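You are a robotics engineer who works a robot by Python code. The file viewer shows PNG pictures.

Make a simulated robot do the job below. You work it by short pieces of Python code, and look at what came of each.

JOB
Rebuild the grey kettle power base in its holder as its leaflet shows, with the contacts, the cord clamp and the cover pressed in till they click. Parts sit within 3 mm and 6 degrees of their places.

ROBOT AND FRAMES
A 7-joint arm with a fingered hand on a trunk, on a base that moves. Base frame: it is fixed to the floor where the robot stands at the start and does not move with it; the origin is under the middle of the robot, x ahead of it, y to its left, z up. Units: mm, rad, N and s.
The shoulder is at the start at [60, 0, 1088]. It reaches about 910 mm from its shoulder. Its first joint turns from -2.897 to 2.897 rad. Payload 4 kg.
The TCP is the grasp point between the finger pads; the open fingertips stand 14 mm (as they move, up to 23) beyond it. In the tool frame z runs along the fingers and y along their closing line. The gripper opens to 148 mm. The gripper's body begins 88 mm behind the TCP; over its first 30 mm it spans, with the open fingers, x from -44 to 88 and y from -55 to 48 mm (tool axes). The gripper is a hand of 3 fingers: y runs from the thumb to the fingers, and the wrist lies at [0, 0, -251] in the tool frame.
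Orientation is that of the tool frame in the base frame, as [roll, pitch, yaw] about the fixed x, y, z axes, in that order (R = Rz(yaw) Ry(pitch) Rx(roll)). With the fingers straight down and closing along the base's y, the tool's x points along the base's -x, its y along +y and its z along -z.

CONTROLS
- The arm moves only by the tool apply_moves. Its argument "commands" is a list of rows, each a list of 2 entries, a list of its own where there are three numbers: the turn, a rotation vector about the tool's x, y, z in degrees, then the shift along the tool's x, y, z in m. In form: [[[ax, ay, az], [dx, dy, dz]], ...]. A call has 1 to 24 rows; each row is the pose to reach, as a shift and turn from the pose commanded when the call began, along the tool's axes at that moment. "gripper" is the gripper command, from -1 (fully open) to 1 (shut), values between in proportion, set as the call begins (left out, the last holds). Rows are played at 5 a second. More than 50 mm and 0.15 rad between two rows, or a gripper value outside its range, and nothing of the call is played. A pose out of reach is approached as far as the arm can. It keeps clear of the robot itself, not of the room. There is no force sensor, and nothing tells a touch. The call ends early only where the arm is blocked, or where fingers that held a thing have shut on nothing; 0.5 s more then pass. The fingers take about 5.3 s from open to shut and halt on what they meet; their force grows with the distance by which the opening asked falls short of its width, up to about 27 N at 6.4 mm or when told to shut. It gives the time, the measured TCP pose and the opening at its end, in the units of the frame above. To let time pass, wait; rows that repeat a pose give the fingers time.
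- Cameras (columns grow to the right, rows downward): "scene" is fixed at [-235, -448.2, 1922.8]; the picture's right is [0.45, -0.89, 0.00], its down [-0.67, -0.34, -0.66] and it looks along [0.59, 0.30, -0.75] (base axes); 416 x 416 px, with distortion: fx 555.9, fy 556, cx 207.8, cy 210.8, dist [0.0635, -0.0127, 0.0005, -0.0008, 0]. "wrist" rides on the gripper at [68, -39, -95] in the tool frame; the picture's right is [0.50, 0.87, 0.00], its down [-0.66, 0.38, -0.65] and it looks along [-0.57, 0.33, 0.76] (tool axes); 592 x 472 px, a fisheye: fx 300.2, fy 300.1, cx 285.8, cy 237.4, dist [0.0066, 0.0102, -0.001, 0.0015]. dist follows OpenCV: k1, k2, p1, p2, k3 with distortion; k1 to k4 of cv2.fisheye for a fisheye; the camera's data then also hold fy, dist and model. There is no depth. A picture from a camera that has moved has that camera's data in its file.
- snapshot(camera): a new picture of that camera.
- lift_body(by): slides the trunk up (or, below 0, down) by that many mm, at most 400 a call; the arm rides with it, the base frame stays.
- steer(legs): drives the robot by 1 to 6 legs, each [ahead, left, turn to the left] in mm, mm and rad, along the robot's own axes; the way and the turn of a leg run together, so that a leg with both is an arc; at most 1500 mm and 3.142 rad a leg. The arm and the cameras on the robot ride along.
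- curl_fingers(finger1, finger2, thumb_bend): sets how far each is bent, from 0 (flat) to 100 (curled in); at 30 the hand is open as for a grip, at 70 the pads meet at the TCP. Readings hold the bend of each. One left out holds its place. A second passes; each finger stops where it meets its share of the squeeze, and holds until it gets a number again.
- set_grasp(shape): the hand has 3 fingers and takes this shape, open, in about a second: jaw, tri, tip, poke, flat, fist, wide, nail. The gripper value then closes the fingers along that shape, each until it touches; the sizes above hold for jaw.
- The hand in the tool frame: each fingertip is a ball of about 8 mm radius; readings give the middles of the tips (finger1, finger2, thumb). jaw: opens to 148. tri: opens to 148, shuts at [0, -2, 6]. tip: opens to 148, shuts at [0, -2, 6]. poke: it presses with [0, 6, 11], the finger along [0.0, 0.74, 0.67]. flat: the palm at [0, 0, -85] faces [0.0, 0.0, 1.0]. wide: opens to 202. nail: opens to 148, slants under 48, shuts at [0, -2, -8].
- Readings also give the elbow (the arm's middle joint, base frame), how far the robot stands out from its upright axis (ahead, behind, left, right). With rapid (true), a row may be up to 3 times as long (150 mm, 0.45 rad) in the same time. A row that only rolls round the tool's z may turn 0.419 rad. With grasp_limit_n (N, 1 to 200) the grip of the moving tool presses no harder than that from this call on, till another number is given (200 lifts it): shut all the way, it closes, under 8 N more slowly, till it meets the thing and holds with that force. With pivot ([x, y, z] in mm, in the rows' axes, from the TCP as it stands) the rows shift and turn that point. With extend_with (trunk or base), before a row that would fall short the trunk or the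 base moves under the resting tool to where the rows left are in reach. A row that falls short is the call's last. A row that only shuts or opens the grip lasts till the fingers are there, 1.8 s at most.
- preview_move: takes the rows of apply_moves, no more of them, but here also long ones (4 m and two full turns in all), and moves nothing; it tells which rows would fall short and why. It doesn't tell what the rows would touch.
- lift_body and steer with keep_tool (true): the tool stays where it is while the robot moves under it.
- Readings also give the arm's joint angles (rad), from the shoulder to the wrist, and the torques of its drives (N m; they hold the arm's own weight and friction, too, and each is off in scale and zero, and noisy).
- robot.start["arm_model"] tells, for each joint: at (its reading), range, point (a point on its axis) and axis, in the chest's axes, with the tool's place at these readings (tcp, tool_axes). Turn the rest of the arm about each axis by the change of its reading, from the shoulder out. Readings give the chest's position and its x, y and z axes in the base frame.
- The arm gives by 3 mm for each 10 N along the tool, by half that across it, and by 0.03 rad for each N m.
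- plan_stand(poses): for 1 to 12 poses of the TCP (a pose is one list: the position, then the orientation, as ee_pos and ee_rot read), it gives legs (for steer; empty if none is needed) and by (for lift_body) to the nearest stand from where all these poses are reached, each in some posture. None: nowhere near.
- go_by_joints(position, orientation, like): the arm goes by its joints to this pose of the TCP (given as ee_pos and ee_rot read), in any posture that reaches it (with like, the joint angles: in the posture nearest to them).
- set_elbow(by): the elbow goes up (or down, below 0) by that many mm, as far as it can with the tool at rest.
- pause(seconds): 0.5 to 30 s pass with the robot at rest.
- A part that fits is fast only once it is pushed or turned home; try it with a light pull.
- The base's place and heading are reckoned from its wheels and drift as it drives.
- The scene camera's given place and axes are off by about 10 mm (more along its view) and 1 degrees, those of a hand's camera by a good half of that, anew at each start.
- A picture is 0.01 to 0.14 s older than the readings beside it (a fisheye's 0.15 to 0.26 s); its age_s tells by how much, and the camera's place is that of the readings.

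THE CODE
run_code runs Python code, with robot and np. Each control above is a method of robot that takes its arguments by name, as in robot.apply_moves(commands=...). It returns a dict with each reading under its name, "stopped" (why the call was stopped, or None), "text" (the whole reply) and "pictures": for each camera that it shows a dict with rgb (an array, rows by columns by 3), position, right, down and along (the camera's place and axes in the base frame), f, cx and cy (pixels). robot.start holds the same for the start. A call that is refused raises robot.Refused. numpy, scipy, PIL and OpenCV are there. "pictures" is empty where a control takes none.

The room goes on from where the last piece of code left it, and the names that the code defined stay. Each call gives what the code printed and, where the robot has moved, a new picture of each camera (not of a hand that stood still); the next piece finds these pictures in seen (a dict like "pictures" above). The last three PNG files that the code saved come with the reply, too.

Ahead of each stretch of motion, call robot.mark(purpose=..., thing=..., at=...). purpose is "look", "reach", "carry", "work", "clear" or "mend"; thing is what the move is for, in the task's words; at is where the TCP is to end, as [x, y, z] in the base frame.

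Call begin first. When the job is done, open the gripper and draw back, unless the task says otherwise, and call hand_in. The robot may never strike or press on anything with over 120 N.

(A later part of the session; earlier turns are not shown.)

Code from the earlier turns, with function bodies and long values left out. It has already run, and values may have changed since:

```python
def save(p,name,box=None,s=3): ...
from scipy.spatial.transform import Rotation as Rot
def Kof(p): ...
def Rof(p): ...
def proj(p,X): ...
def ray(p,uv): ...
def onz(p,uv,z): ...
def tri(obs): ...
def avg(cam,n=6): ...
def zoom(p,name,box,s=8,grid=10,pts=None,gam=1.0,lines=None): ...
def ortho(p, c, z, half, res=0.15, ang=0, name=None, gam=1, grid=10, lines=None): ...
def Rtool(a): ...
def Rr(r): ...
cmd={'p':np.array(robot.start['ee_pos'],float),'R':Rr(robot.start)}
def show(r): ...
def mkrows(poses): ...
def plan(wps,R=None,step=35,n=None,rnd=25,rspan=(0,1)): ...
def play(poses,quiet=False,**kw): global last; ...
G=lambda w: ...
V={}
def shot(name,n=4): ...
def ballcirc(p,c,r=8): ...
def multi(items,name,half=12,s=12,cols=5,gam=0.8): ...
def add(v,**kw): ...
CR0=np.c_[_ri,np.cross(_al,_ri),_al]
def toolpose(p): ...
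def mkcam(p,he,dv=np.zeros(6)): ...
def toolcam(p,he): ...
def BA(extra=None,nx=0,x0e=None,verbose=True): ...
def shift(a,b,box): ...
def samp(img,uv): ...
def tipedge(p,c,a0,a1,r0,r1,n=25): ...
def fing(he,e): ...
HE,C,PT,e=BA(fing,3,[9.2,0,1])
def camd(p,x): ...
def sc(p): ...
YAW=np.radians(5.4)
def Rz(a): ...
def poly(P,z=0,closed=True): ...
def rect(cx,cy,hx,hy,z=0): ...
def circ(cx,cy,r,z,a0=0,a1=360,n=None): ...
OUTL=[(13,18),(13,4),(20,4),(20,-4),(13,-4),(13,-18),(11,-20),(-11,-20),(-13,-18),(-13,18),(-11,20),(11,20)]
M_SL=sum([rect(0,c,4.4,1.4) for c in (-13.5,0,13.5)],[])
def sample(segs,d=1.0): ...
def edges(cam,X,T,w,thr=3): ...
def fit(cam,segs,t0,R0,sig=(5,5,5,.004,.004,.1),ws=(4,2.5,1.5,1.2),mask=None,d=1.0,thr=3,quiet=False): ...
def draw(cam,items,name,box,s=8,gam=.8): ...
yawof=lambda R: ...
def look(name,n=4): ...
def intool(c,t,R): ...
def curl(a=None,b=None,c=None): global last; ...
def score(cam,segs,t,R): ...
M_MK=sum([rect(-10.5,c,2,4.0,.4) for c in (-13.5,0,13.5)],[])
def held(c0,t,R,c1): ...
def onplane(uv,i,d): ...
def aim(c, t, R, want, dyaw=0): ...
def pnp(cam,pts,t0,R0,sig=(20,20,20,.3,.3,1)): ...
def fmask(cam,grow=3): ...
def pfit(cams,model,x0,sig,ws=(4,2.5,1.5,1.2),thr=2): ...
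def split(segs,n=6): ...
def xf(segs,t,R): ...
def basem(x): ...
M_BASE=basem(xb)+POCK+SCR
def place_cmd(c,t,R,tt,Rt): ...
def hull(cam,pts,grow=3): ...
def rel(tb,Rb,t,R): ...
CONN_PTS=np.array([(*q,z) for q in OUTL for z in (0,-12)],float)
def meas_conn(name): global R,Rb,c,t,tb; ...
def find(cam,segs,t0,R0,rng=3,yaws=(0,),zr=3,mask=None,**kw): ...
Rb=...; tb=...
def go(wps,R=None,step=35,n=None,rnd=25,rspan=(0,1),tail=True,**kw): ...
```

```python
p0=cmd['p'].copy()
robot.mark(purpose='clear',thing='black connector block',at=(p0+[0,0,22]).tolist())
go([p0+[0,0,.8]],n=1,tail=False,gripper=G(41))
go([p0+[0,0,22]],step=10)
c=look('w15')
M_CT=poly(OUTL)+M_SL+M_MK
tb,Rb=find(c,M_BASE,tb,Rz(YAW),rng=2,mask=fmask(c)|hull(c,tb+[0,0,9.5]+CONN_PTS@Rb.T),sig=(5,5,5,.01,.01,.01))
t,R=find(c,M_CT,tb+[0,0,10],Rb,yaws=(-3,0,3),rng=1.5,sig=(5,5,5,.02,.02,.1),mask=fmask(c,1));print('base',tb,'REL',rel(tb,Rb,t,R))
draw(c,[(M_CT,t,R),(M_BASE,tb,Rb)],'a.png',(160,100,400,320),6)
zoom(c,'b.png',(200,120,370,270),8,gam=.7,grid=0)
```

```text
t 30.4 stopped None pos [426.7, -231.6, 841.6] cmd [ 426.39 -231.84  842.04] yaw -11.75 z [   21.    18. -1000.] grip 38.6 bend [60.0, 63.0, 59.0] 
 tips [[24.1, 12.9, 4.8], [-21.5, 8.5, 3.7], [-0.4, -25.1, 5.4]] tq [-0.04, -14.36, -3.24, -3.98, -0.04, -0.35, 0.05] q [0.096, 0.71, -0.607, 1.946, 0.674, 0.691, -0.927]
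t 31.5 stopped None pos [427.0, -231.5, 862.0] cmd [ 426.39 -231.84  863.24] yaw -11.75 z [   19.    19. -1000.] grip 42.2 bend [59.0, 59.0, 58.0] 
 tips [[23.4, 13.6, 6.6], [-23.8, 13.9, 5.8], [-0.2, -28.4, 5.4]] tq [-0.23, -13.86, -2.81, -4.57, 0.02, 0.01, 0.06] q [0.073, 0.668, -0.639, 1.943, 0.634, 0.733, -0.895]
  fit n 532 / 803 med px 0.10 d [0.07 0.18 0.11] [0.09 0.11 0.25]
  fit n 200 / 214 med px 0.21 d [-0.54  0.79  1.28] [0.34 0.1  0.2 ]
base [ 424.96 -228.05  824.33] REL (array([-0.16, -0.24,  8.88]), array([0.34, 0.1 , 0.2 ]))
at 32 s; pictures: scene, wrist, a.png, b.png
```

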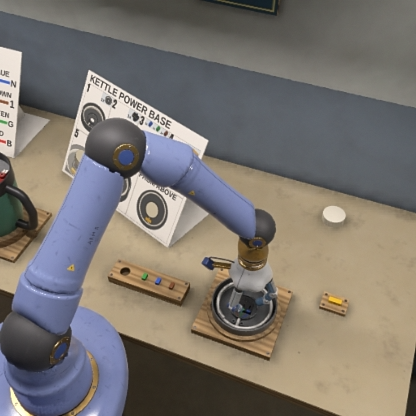

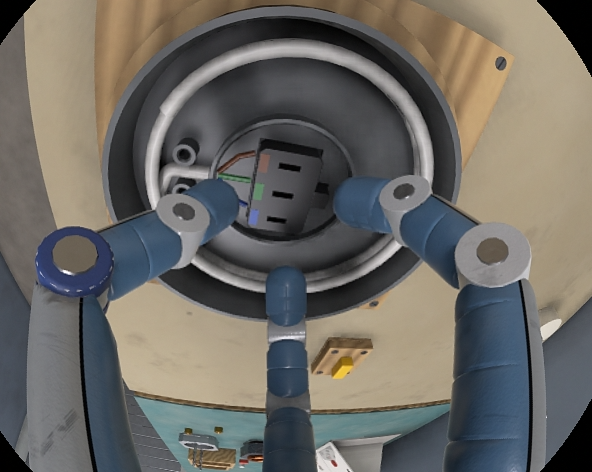

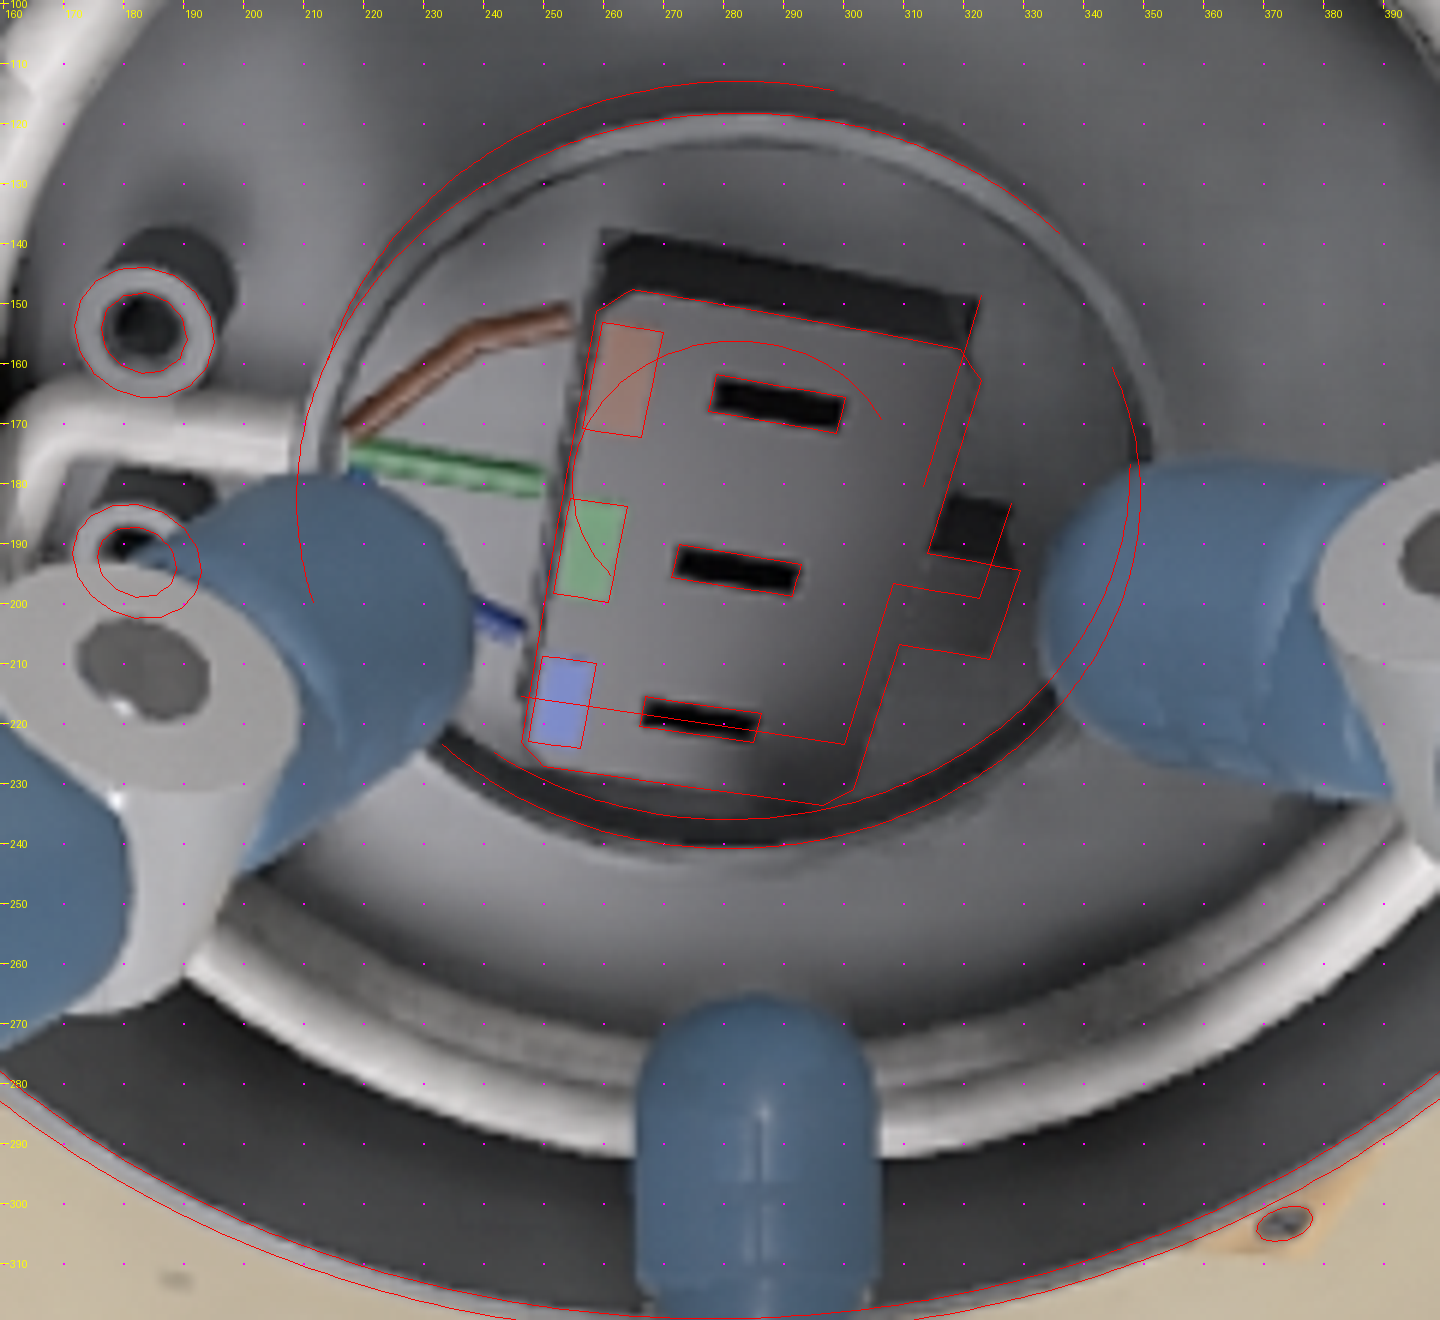

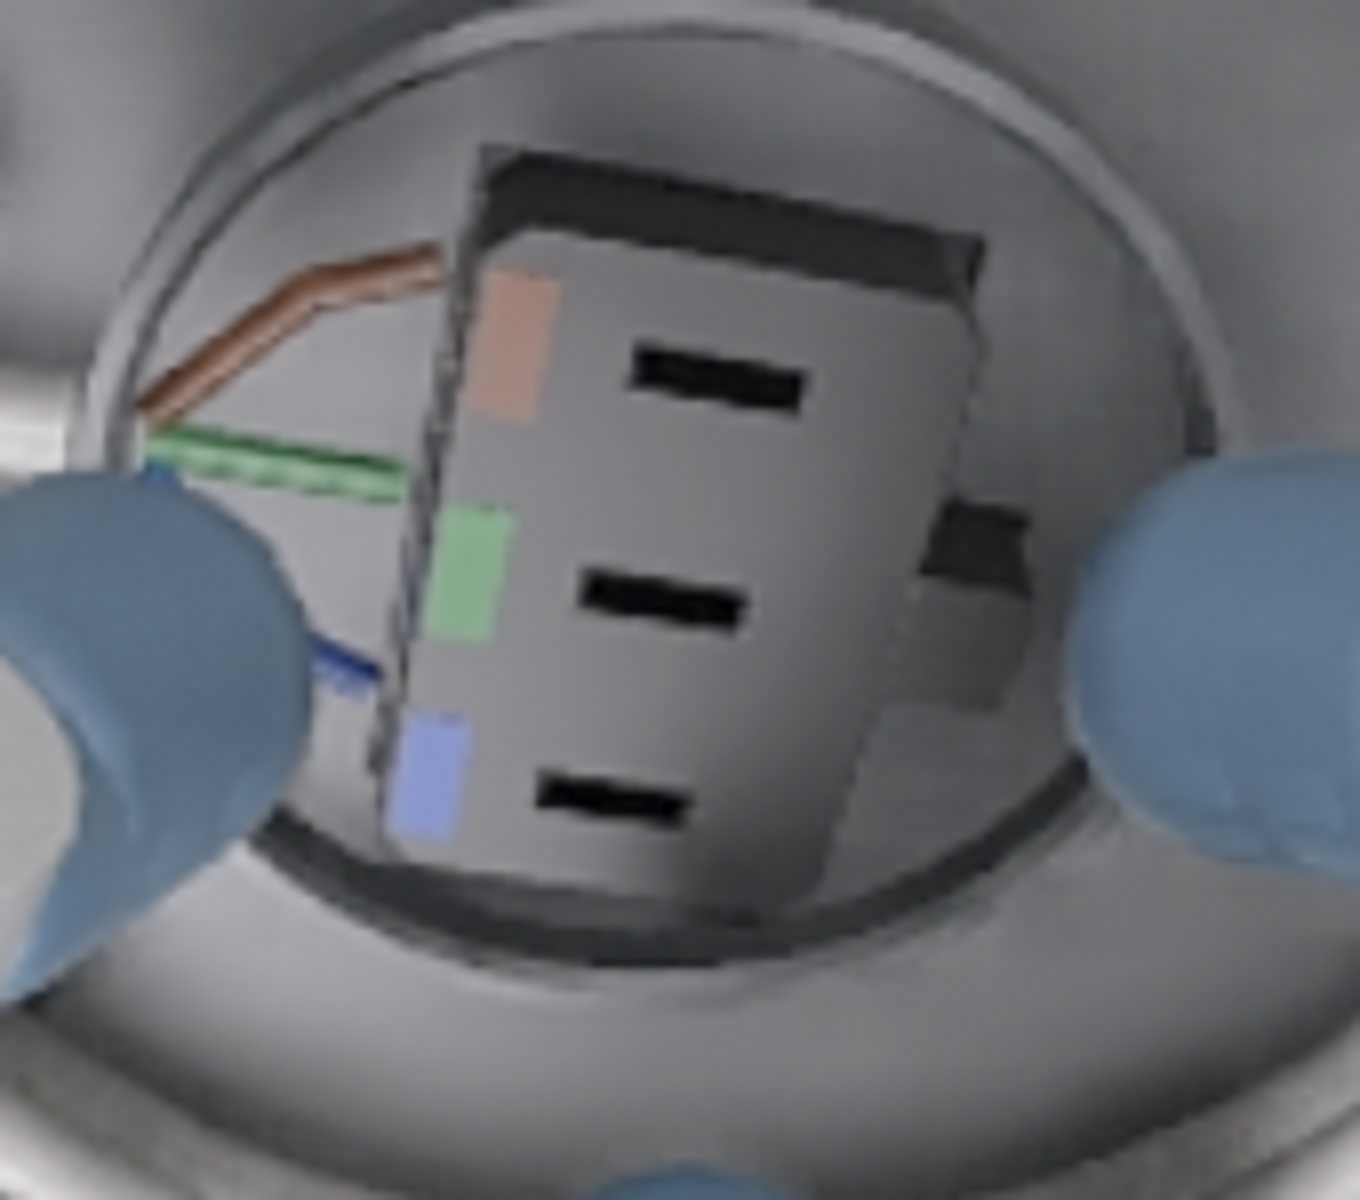

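```python
CONN_REL=(Rb.T@(t-tb),Rb.T@R)
def boxvis(cam,t,R,h):
    hx,hy,hz=h;o=R.T@(cam['position']-t);S=rect(0,0,hx,hy)
    fs=[]
    if o[0]>hx+3: fs.append(((hx,-hy),(hx,hy)))
    if o[0]<-hx-3: fs.append(((-hx,-hy),(-hx,hy)))
    if o[1]>hy+3: fs.append(((-hx,hy),(hx,hy)))
    if o[1]<-hy-3: fs.append(((-hx,-hy),(hx,-hy)))
    cs=[]
    for a,b in fs:
        S+=poly([a,b],-hz,False);cs+=[q for q in (a,b) if q not in cs]
    return S+[(np.array([*q,0.]),np.array([*q,-hz])) for q in cs]
for k in ('green','blue','brown'):
    mod=lambda x:split(xf(boxvis(C['w3'],PT[k],Rz(YAW),x[4:]),x[:3],Rz(x[3])),8)
    x=pfit([C['w2'],C['w3']],mod,[*PT[k],YAW,8,4.5,8.7],[1,1,1,.05,1,1,1],ws=(2,1.5,1.2));print(k,x,np.degrees(x[3]))
HE_old=HE.copy();HE=HE_old.copy();HE[:3]+=CR0.T@np.array([2.4,-1.05,-3]);print(HE)
c=C['w15']=mkcam(V['w15'],HE)
tb,Rb=find(c,M_BASE,tb+c['R']@[2.4,-1.05,-3],Rz(YAW),rng=1,zr=1,mask=fmask(c),sig=(5,5,5,.01,.01,.01));print(tb)
B1=tb.copy()
zoom(c,'a.png',(295,325,390,390),12,gam=.8)
```

```text
pfit med 0.15088522954492203 [70, 67]
green [391.39  16.22 832.23   0.07   7.77   4.58   8.32] 3.81818008862356
  pfit med 0.12317543852852808 [68, 70]
blue [394.67 -18.77 832.04   0.1    7.83   4.6    8.15] 5.443195879317444
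  pfit med 0.21264396309077216 [68, 72]
brown [397.96 -53.74 831.94   0.11   7.96   4.67   8.17] 6.180194930469734
[-0.38 -4.78 11.75  0.    0.    0.01]
  fit n 574 / 803 med px 0.10 d [ 0.   0.  -0.2] [0.09 0.12 0.23]
[ 424.36 -225.54  827.37]
at 32 s; pictures: a.png
```

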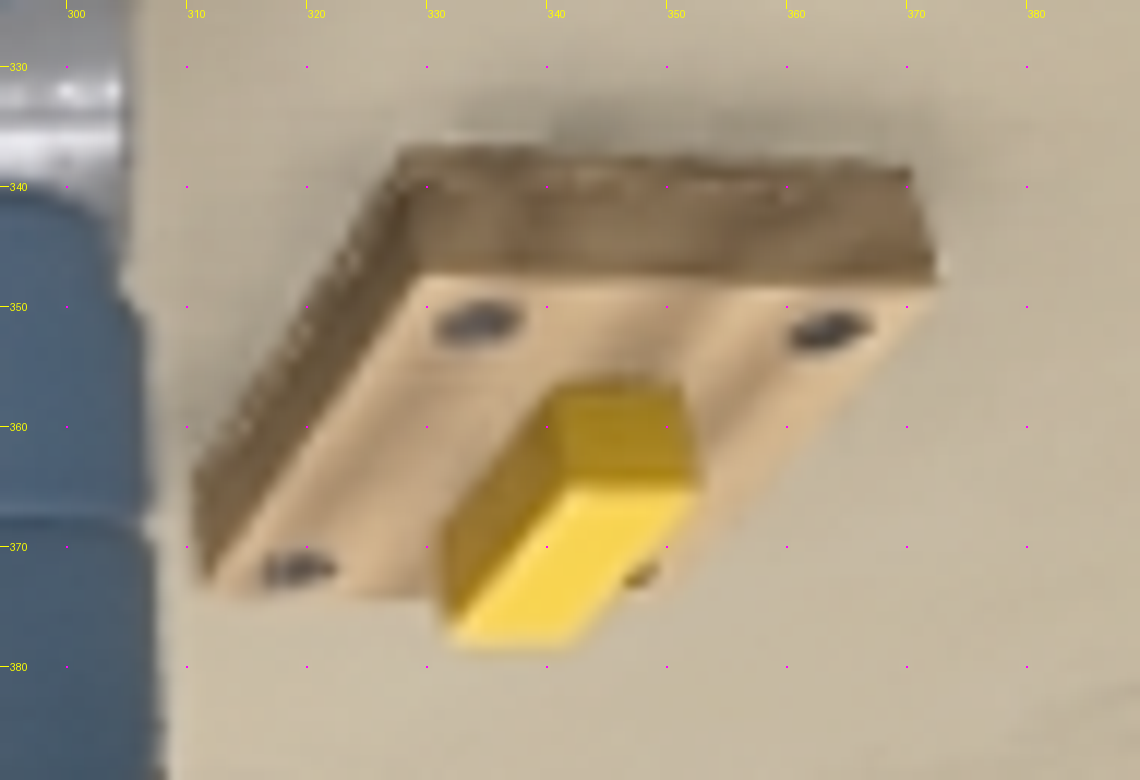

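```python
HC=(7.85,4.6,8.2)
RP=Rtool(YAW-np.pi/2)
CP={k:PT[k]+[-.9,.4,1.4] for k in ('blue','green','brown')}
tgt=CP['blue']-RP@[0,8.8,0];tgt[2]=853;tgt-=[.6,.6,-1.2]
robot.mark(purpose='reach',thing='blue contact',at=[tgt[0],tgt[1],839.5])
p0=cmd['p'].copy()
r=go([[p0[0],p0[1],890],[tgt[0],tgt[1],890],tgt],RP,rnd=35,step=30,rspan=(.05,.9),gripper=G(40))
curl(62,62,50.5)
def meas_box(name,t0,R0,h=HC,hold=False,rng=3,yaws=(0,),sig=(5,5,5,.01,.01,.05),zr=3,box=(230,150,370,290)):
    global c,t,R
    c0=c;c=look(name)
    if hold: t0,R0=held(c0,t0,R0,c)
    M=boxvis(c,np.array(t0),R0,h);t,R=find(c,M,t0,R0,rng=rng,yaws=yaws,sig=sig,mask=fmask(c,1),d=.5,zr=zr)
    Q=(c['R']@Rtool(-np.pi/2).T).T@R
    print('part',t,'yaw %.2f'%yawof(R),'in tool',c['R'].T@(t-c['T']),np.degrees(Rot.from_matrix(Q).as_rotvec()),'T-cmd',c['T']-c['cp'])
    draw(c,[(M,t,R)],'a.png',box,9)
meas_box('w16',CP['blue'],Rz(YAW))
```

```text
t 35.1 stopped None pos [392.3, -9.1, 853.5] cmd [392.25  -9.98 854.2 ] yaw -84.50 z [    1.    -4. -1000.] grip 39.3 bend [59.0, 59.0, 59.0] 
 tips [[23.4, 13.6, 6.6], [-23.8, 13.9, 5.8], [0.3, -27.7, 6.5]] tq [-0.01, -10.96, -3.12, -3.0, 0.05, -0.11, -0.01] q [-0.792, 0.62, -0.944, 2.313, 0.904, 0.639, 0.63]
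t 36.4 stopped None pos [392.4, -9.2, 853.7] cmd [392.25  -9.98 854.2 ] yaw -84.50 z [    1.    -2. -1000.] grip 42.6 bend [62.0, 62.0, 51.0] 
 tips [[20.2, 10.8, 6.6], [-20.5, 11.0, 5.8], [0.8, -42.4, 6.2]] tq [-0.3, -10.69, -3.25, -3.24, 0.01, -0.06, 0.02] q [-0.792, 0.62, -0.944, 2.313, 0.904, 0.639, 0.63]
  fit n 134 / 171 med px 0.11 d [-0.5 -0.2 -0.6] [ 0.95 -1.    0.57]
part [394.21 -18.4  834.51] yaw 5.96 in tool [ 1.55  9.98 19.54] [ 1.1  -0.95  0.48] T-cmd [-0.57  1.43 -0.18]
at 36 s; pictures: scene, wrist, a.png
```

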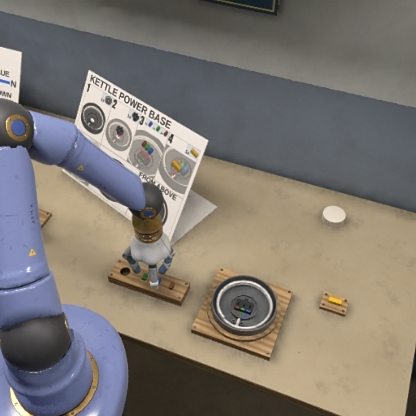

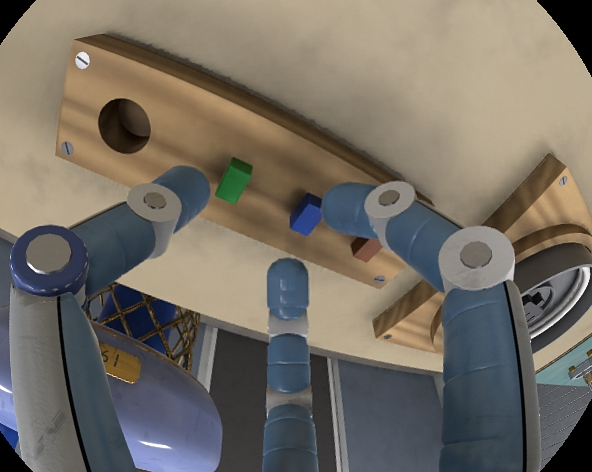

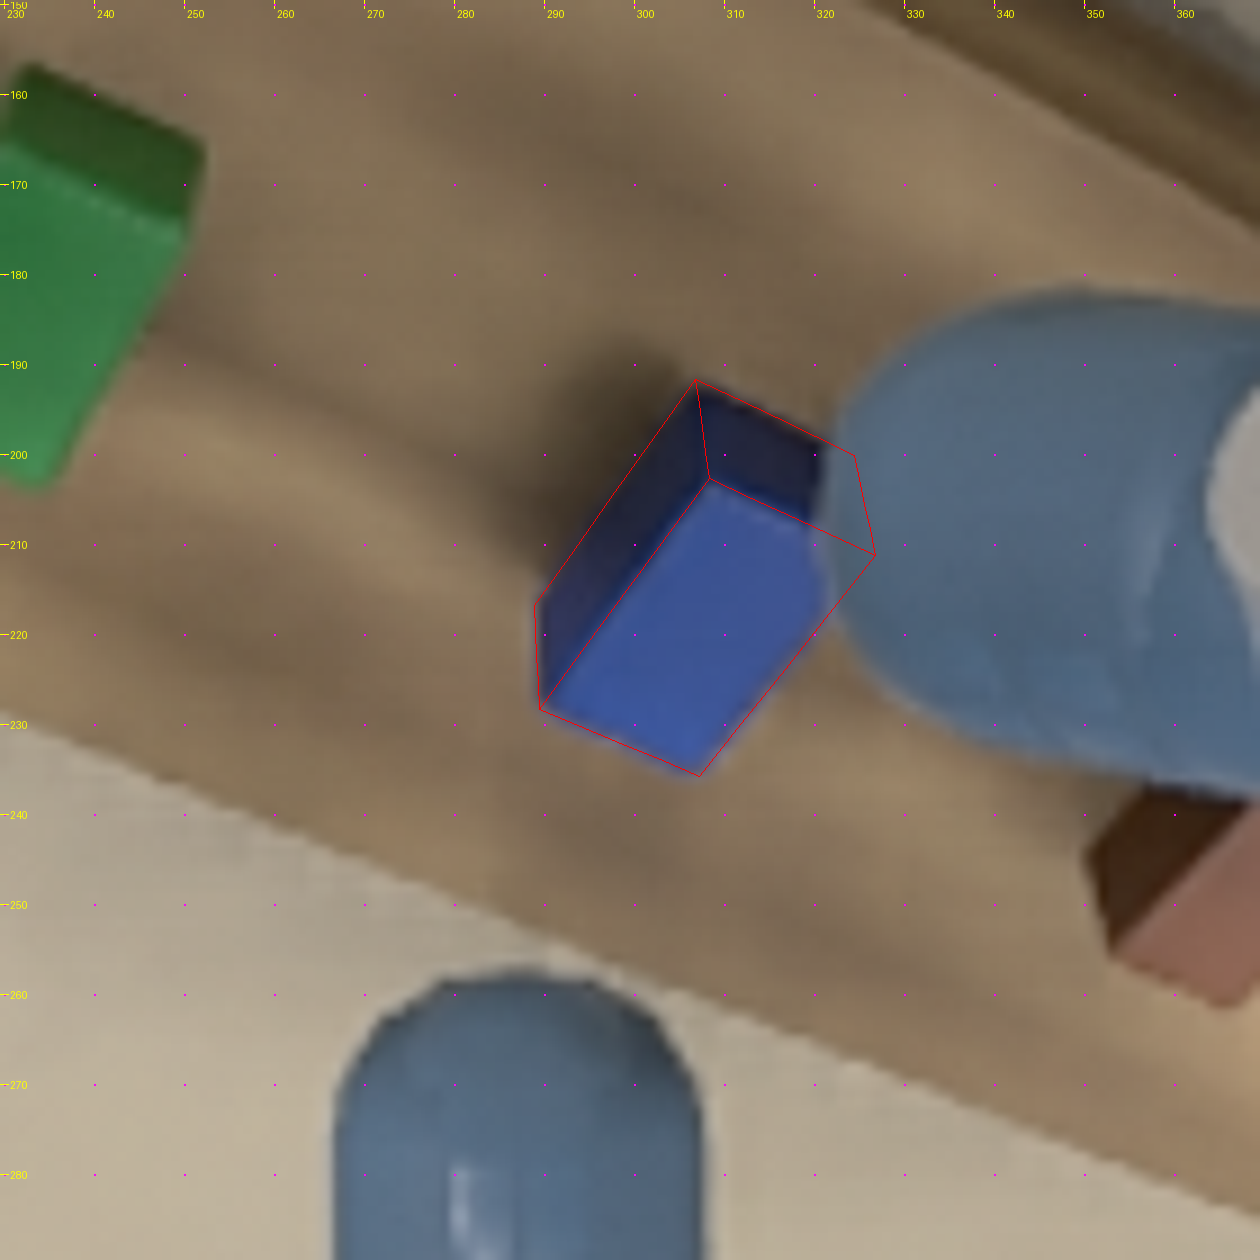

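```python
RK0=np.mean([PT[k] for k in ('rnl','rnr','rfl','rfr')],0)
loc=lambda X:Rz(-YAW)@(np.array(X)-RK0)
print({k:loc(PT[k]) for k in ('rnl','rnr','rfl','rfr','slotM','green','blue','brown')})
RSCR=sum([circ(*loc(PT[k])[:2],3.5,0,n=16) for k in ('rnl','rnr','rfl','rfr')],[])
def racktop(x): return split(rect(0,0,x[0],x[1],x[2]),40)
xr=pfit([C['w2'],C['w3'],C['w0']],lambda x:xf(racktop(x),RK0,Rz(YAW)),[28.2,95,-.3],[1,1,.5],ws=(2,1.5,1.2));print(xr)
CL={k:loc(PT[k])+[0,-.15,.15] for k in ('green','blue','brown')}
def rackmodel(cam,t0,parts,hole=True):
    M=RSCR+rect(0,0,*xr)+(circ(*loc(PT['slotM'])[:2],12.4,xr[2],n=40) if hole else [])
    for k in parts: M=M+xf(boxvis(cam,t0+Rz(YAW)@CL[k],Rz(YAW),HC),CL[k],np.eye(3))
    return M
RK1=RK0+[-.9,.4,1.4]
for v in ('w3b','w4b','w7','w8','w9','w16'):
    cc=mkcam(V[v],HE);M=rackmodel(cc,RK1,CL,v=='w16')
    tr,Rk=find(cc,M,RK1,Rz(YAW),mask=fmask(cc),sig=(5,5,5,.01,.01,.01));print(v,tr,np.degrees(Rot.from_matrix(Rk).as_rotvec()),'blue in tool',cc['R'].T@(tr+Rk@CL['blue']-cc['T']),'T-cmd',cc['T']-cc['cp'])
draw(cc,[(M,tr,Rk)],'a.png',(45,25,445,300),4)
```

```text
{'rnl': array([-21.08,  88.13,  -0.01]), 'rnr': array([-21.18, -88.17,   0.  ]), 'rfl': array([21.35, 88.15,  0.01]), 'rfr': array([ 20.9 , -88.11,  -0.  ]), 'slotM': array([-0.  , 62.12, 12.01]), 'green': array([-0.03, 10.14,  8.52]), 'blue': array([ -0.09, -24.83,   8.54]), 'brown': array([ -0.17, -59.93,   8.48])}
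  pfit med 0.20641371631658148 [137, 137, 143]
[28.03 95.1  -0.2 ]
  fit n 700 / 793 med px 0.20 d [ 0.14 -0.19  0.09] [ 0.02  0.24 -0.04]
w3b [391.1    7.91 826.65] [0.01 0.24 5.36] blue in tool [-90.02 -12.96  34.27] T-cmd [ 0.42  0.87 -0.34]
  fit n 671 / 793 med px 0.20 d [-0.02  0.03  0.03] [-0.05  0.03  0.01]
w4b [390.91   7.11 826.  ] [-0.05  0.03  5.41] blue in tool [-84.19 -14.92   4.33] T-cmd [0.44 0.28 0.08]
  fit n 638 / 793 med px 0.20 d [ 0.02  0.04 -0.1 ] [-0.01  0.07 -0.03]
w7 [391.95   7.63 825.26] [-0.01  0.07  5.37] blue in tool [-84.05  -7.47   4.85] T-cmd [ 1.02  0.84 -1.44]
  fit n 605 / 793 med px 0.10 d [ 0.11  0.12 -0.16] [-0.02  0.03  0.02]
w8 [391.54   7.21 825.8 ] [-0.02  0.03  5.42] blue in tool [-82.79 -17.42   4.32] T-cmd [ 1.    0.15 -1.53]
  fit n 561 / 793 med px 0.20 d [-0.16 -0.03 -0.07] [ 0.05  0.05 -0.05]
w9 [391.28   7.04 825.29] [0.04 0.05 5.35] blue in tool [-82.43 -15.97  28.36] T-cmd [ 0.1  -0.08 -2.03]
  fit n 649 / 833 med px 0.10 d [-0.17 -0.12  0.04] [-0.09 -0.12  0.09]
w16 [392.28   6.95 826.61] [-0.09 -0.13  5.49] blue in tool [ 1.95  9.54 18.71] T-cmd [-0.57  1.43 -0.18]
at 36 s; pictures: a.png
```

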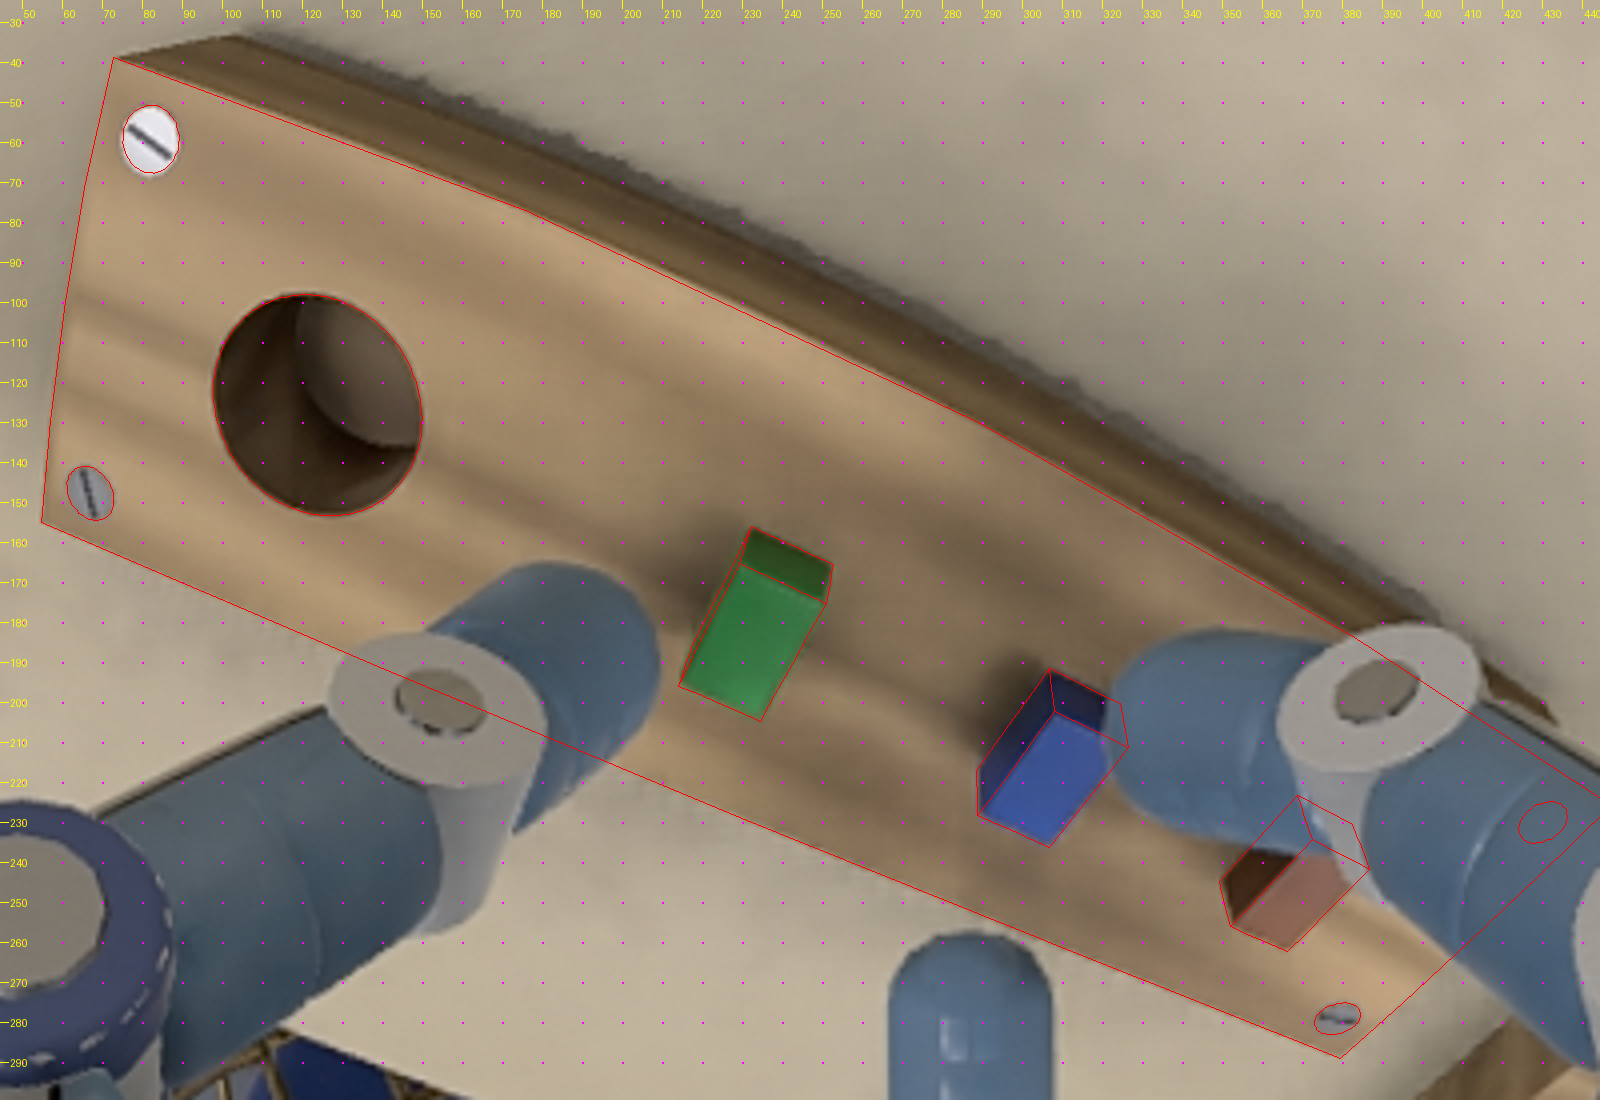

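```python
RK1=tr.copy();ONRACK=['green','blue','brown']
def meas_rack(name,k,new=True):
    global c,tr,Rk
    if new: c=look(name)
    M=rackmodel(c,RK1,ONRACK);tr,Rk=find(c,M,RK1,Rz(YAW),mask=fmask(c),sig=(5,5,5,.01,.01,.01))
    q=c['R'].T@(tr+Rk@CL[k]-c['T']);print('rack',tr,k,'home in tool',q,'yaw',yawof(Rk)-yawof(c['R']));return q
r=go([cmd['p']+cmd['R']@[1.95,.74,6],cmd['p']+cmd['R']@[1.95,.74,13.8]],step=5,rnd=3)
q=meas_rack('w17','blue')
t,R=tr+Rk@CL['blue'],Rk
draw(c,[(boxvis(c,t,R,HC),t,R)],'a.png',(230,150,370,290),9)
```

```text
t 37.7 stopped None pos [395.9, -9.3, 839.0] cmd [394.26 -10.54 840.4 ] yaw -84.50 z [    1.    -2. -1000.] grip 44.8 bend [62.0, 62.0, 50.0] 
 tips [[20.2, 10.8, 6.6], [-20.5, 11.0, 5.8], [0.0, -45.1, 5.5]] tq [-0.33, -11.77, -3.32, -2.93, 0.01, -0.09, 0.03] q [-0.747, 0.651, -0.892, 2.306, 0.951, 0.614, 0.592]
  fit n 668 / 833 med px 0.20 d [ 0.32 -0.16  0.25] [-0.09 -0.24  0.1 ]
rack [393.61   7.32 825.66] blue home in tool [-0.18  8.76  4.84] yaw 0.0003276397702798306
at 38 s; pictures: scene, wrist, a.png
```

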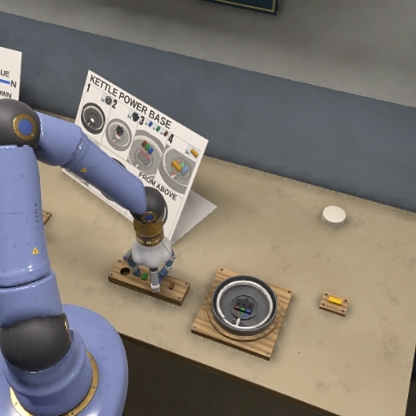

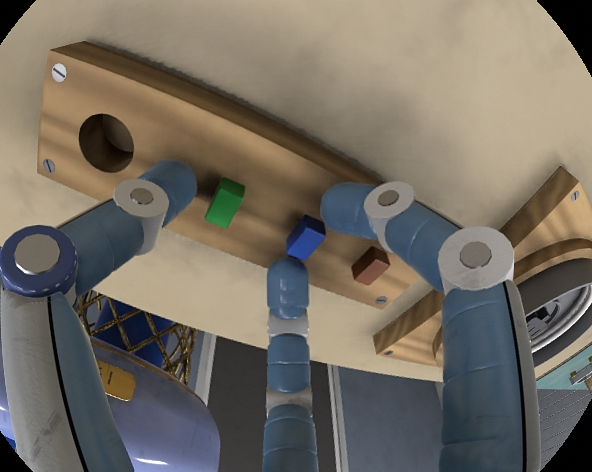

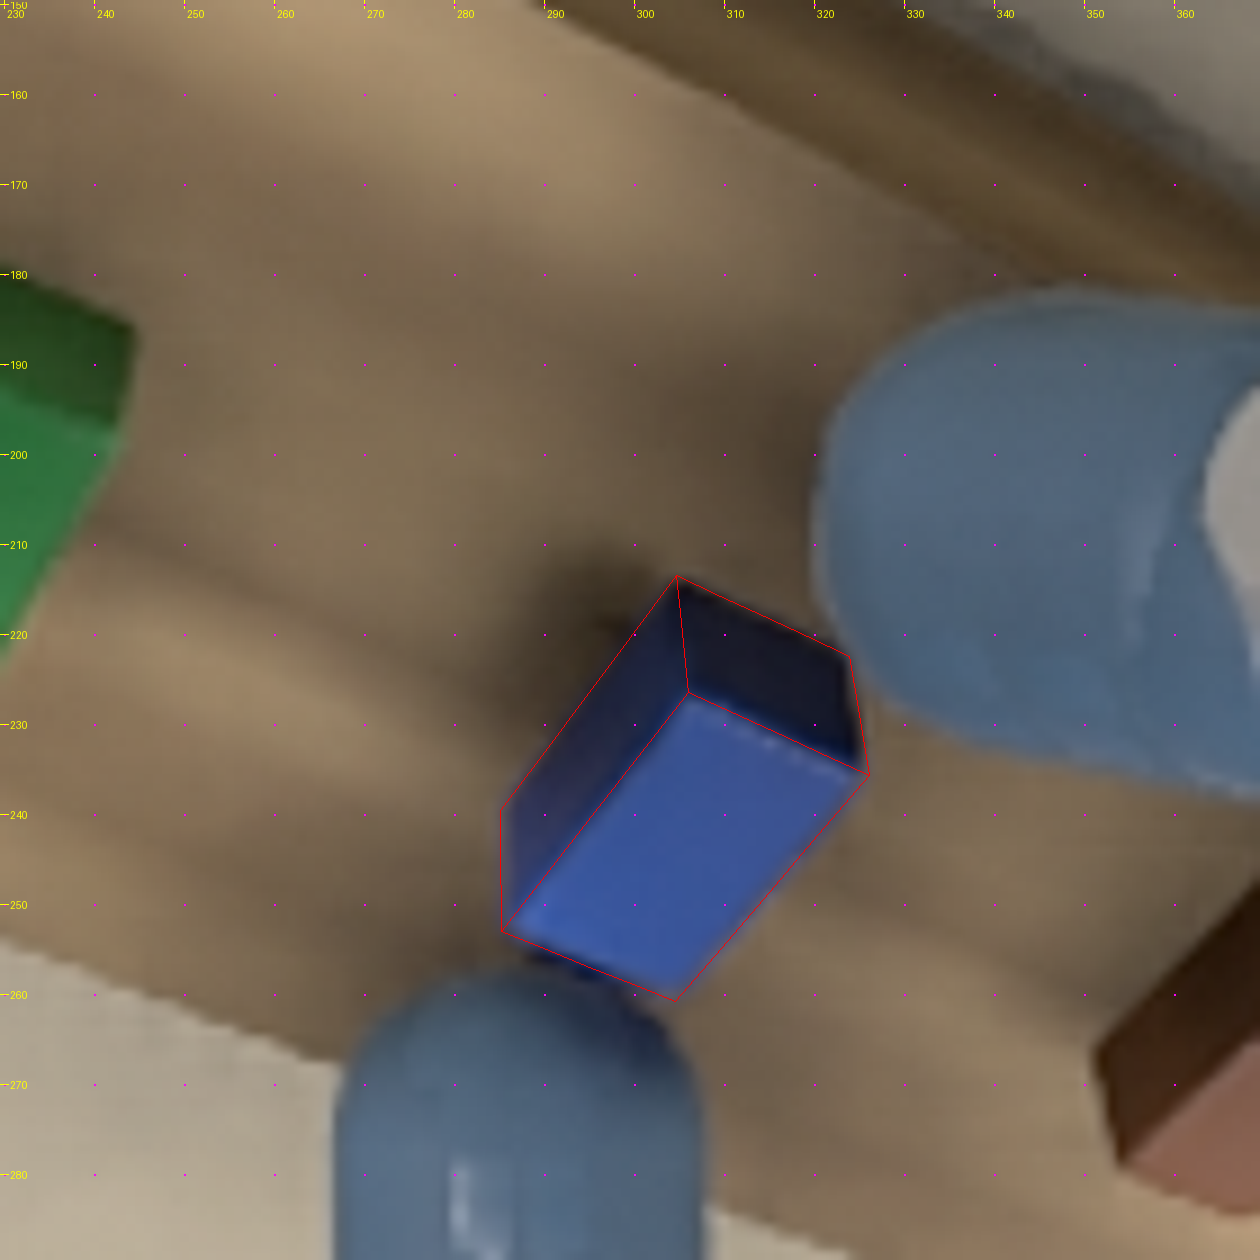

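```python
curl(66.5,66.5)
meas_box('w18',t,R,hold=True,sig=(2,2,1,.1,.1,.1),yaws=(-5,0,5),zr=.6)
q=meas_rack('w18','blue',False)
```

```text
t 39.0 stopped None pos [395.8, -9.4, 839.2] cmd [394.26 -10.54 840.4 ] yaw -84.50 z [    1.    -4. -1000.] grip 40.7 bend [65.0, 65.0, 50.0] 
 tips [[15.4, 8.7, 6.0], [-16.5, 8.6, 5.3], [0.0, -45.1, 5.5]] tq [-0.48, -11.56, -3.22, -3.17, 0.05, -0.06, 0.06] q [-0.749, 0.649, -0.892, 2.307, 0.951, 0.614, 0.592]
  fit n 120 / 171 med px 0.10 d [-0.08  0.19  0.26] [ 0.77  4.03 -2.12]
part [397.18 -17.46 834.2 ] yaw 3.39 in tool [1.23 8.71 5.18] [ 0.82  3.85 -2.12] T-cmd [ 0.85  1.65 -1.05]
  fit n 626 / 833 med px 0.10 d [0.33 0.32 0.13] [-0.18 -0.15  0.13]
rack [393.57   7.3  825.54] blue home in tool [-0.09  8.67  5.07] yaw 0.02870746853995243
at 39 s; pictures: scene, wrist, a.png
```

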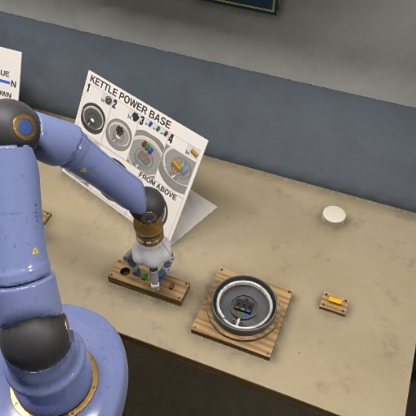

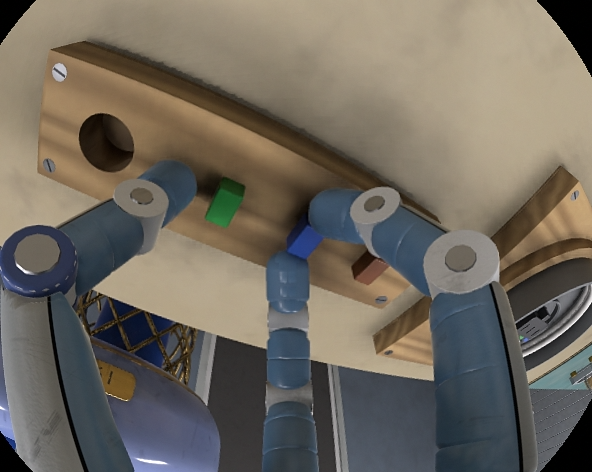

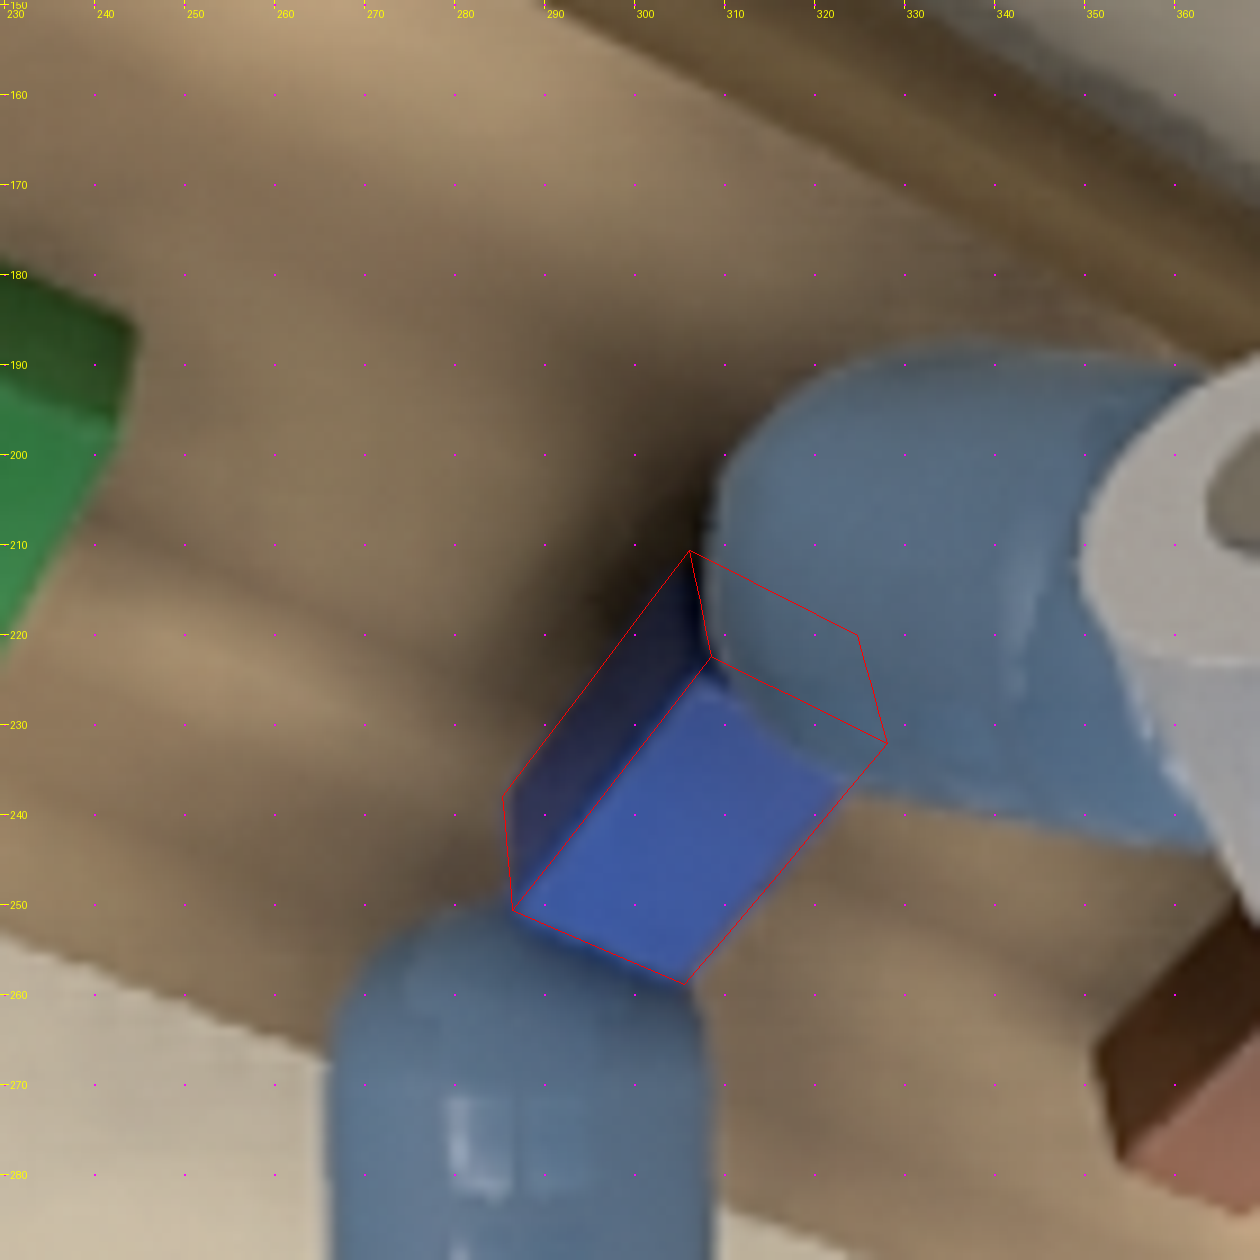

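```python
robot.mark(purpose='carry',thing='blue contact',at=[425,-230,853])
r=go([cmd['p']+[0,0,6]],step=2.5)
meas_box('w19',t,R,hold=True,sig=(2,2,1,.1,.1,.1),yaws=(-5,0,5),zr=.6)
q=meas_rack('w19','blue',False)
zoom(c,'b.png',(260,180,350,275),13,gam=.6,grid=0)
```

```text
t 40.3 stopped None pos [393.8, -9.8, 844.5] cmd [394.26 -10.54 846.4 ] yaw -84.50 z [    3.    -2. -1000.] grip 40.1 bend [65.0, 65.0, 50.0] 
 tips [[14.4, 7.8, 7.2], [-13.9, 9.3, 7.4], [0.0, -45.1, 5.5]] tq [-0.28, -10.85, -3.23, -3.22, 0.06, -0.13, 0.04] q [-0.773, 0.648, -0.927, 2.306, 0.942, 0.635, 0.595]
  fit n 98 / 171 med px 0.20 d [-0.86 -0.71 -1.46] [ 0.56 -1.68  1.66]
part [396.41 -17.67 838.66] yaw 4.97 in tool [1.89 8.01 5.98] [ 1.41  2.15 -0.49] T-cmd [-0.5   0.67 -1.77]
  fit n 572 / 833 med px 0.10 d [-0.04  0.02 -0.29] [-0.06 -0.17  0.08]
rack [392.24   6.97 825.12] blue home in tool [-0.04  8.06 10.8 ] yaw 0.037136412295114773
at 40 s; pictures: scene, wrist, a.png, b.png
```

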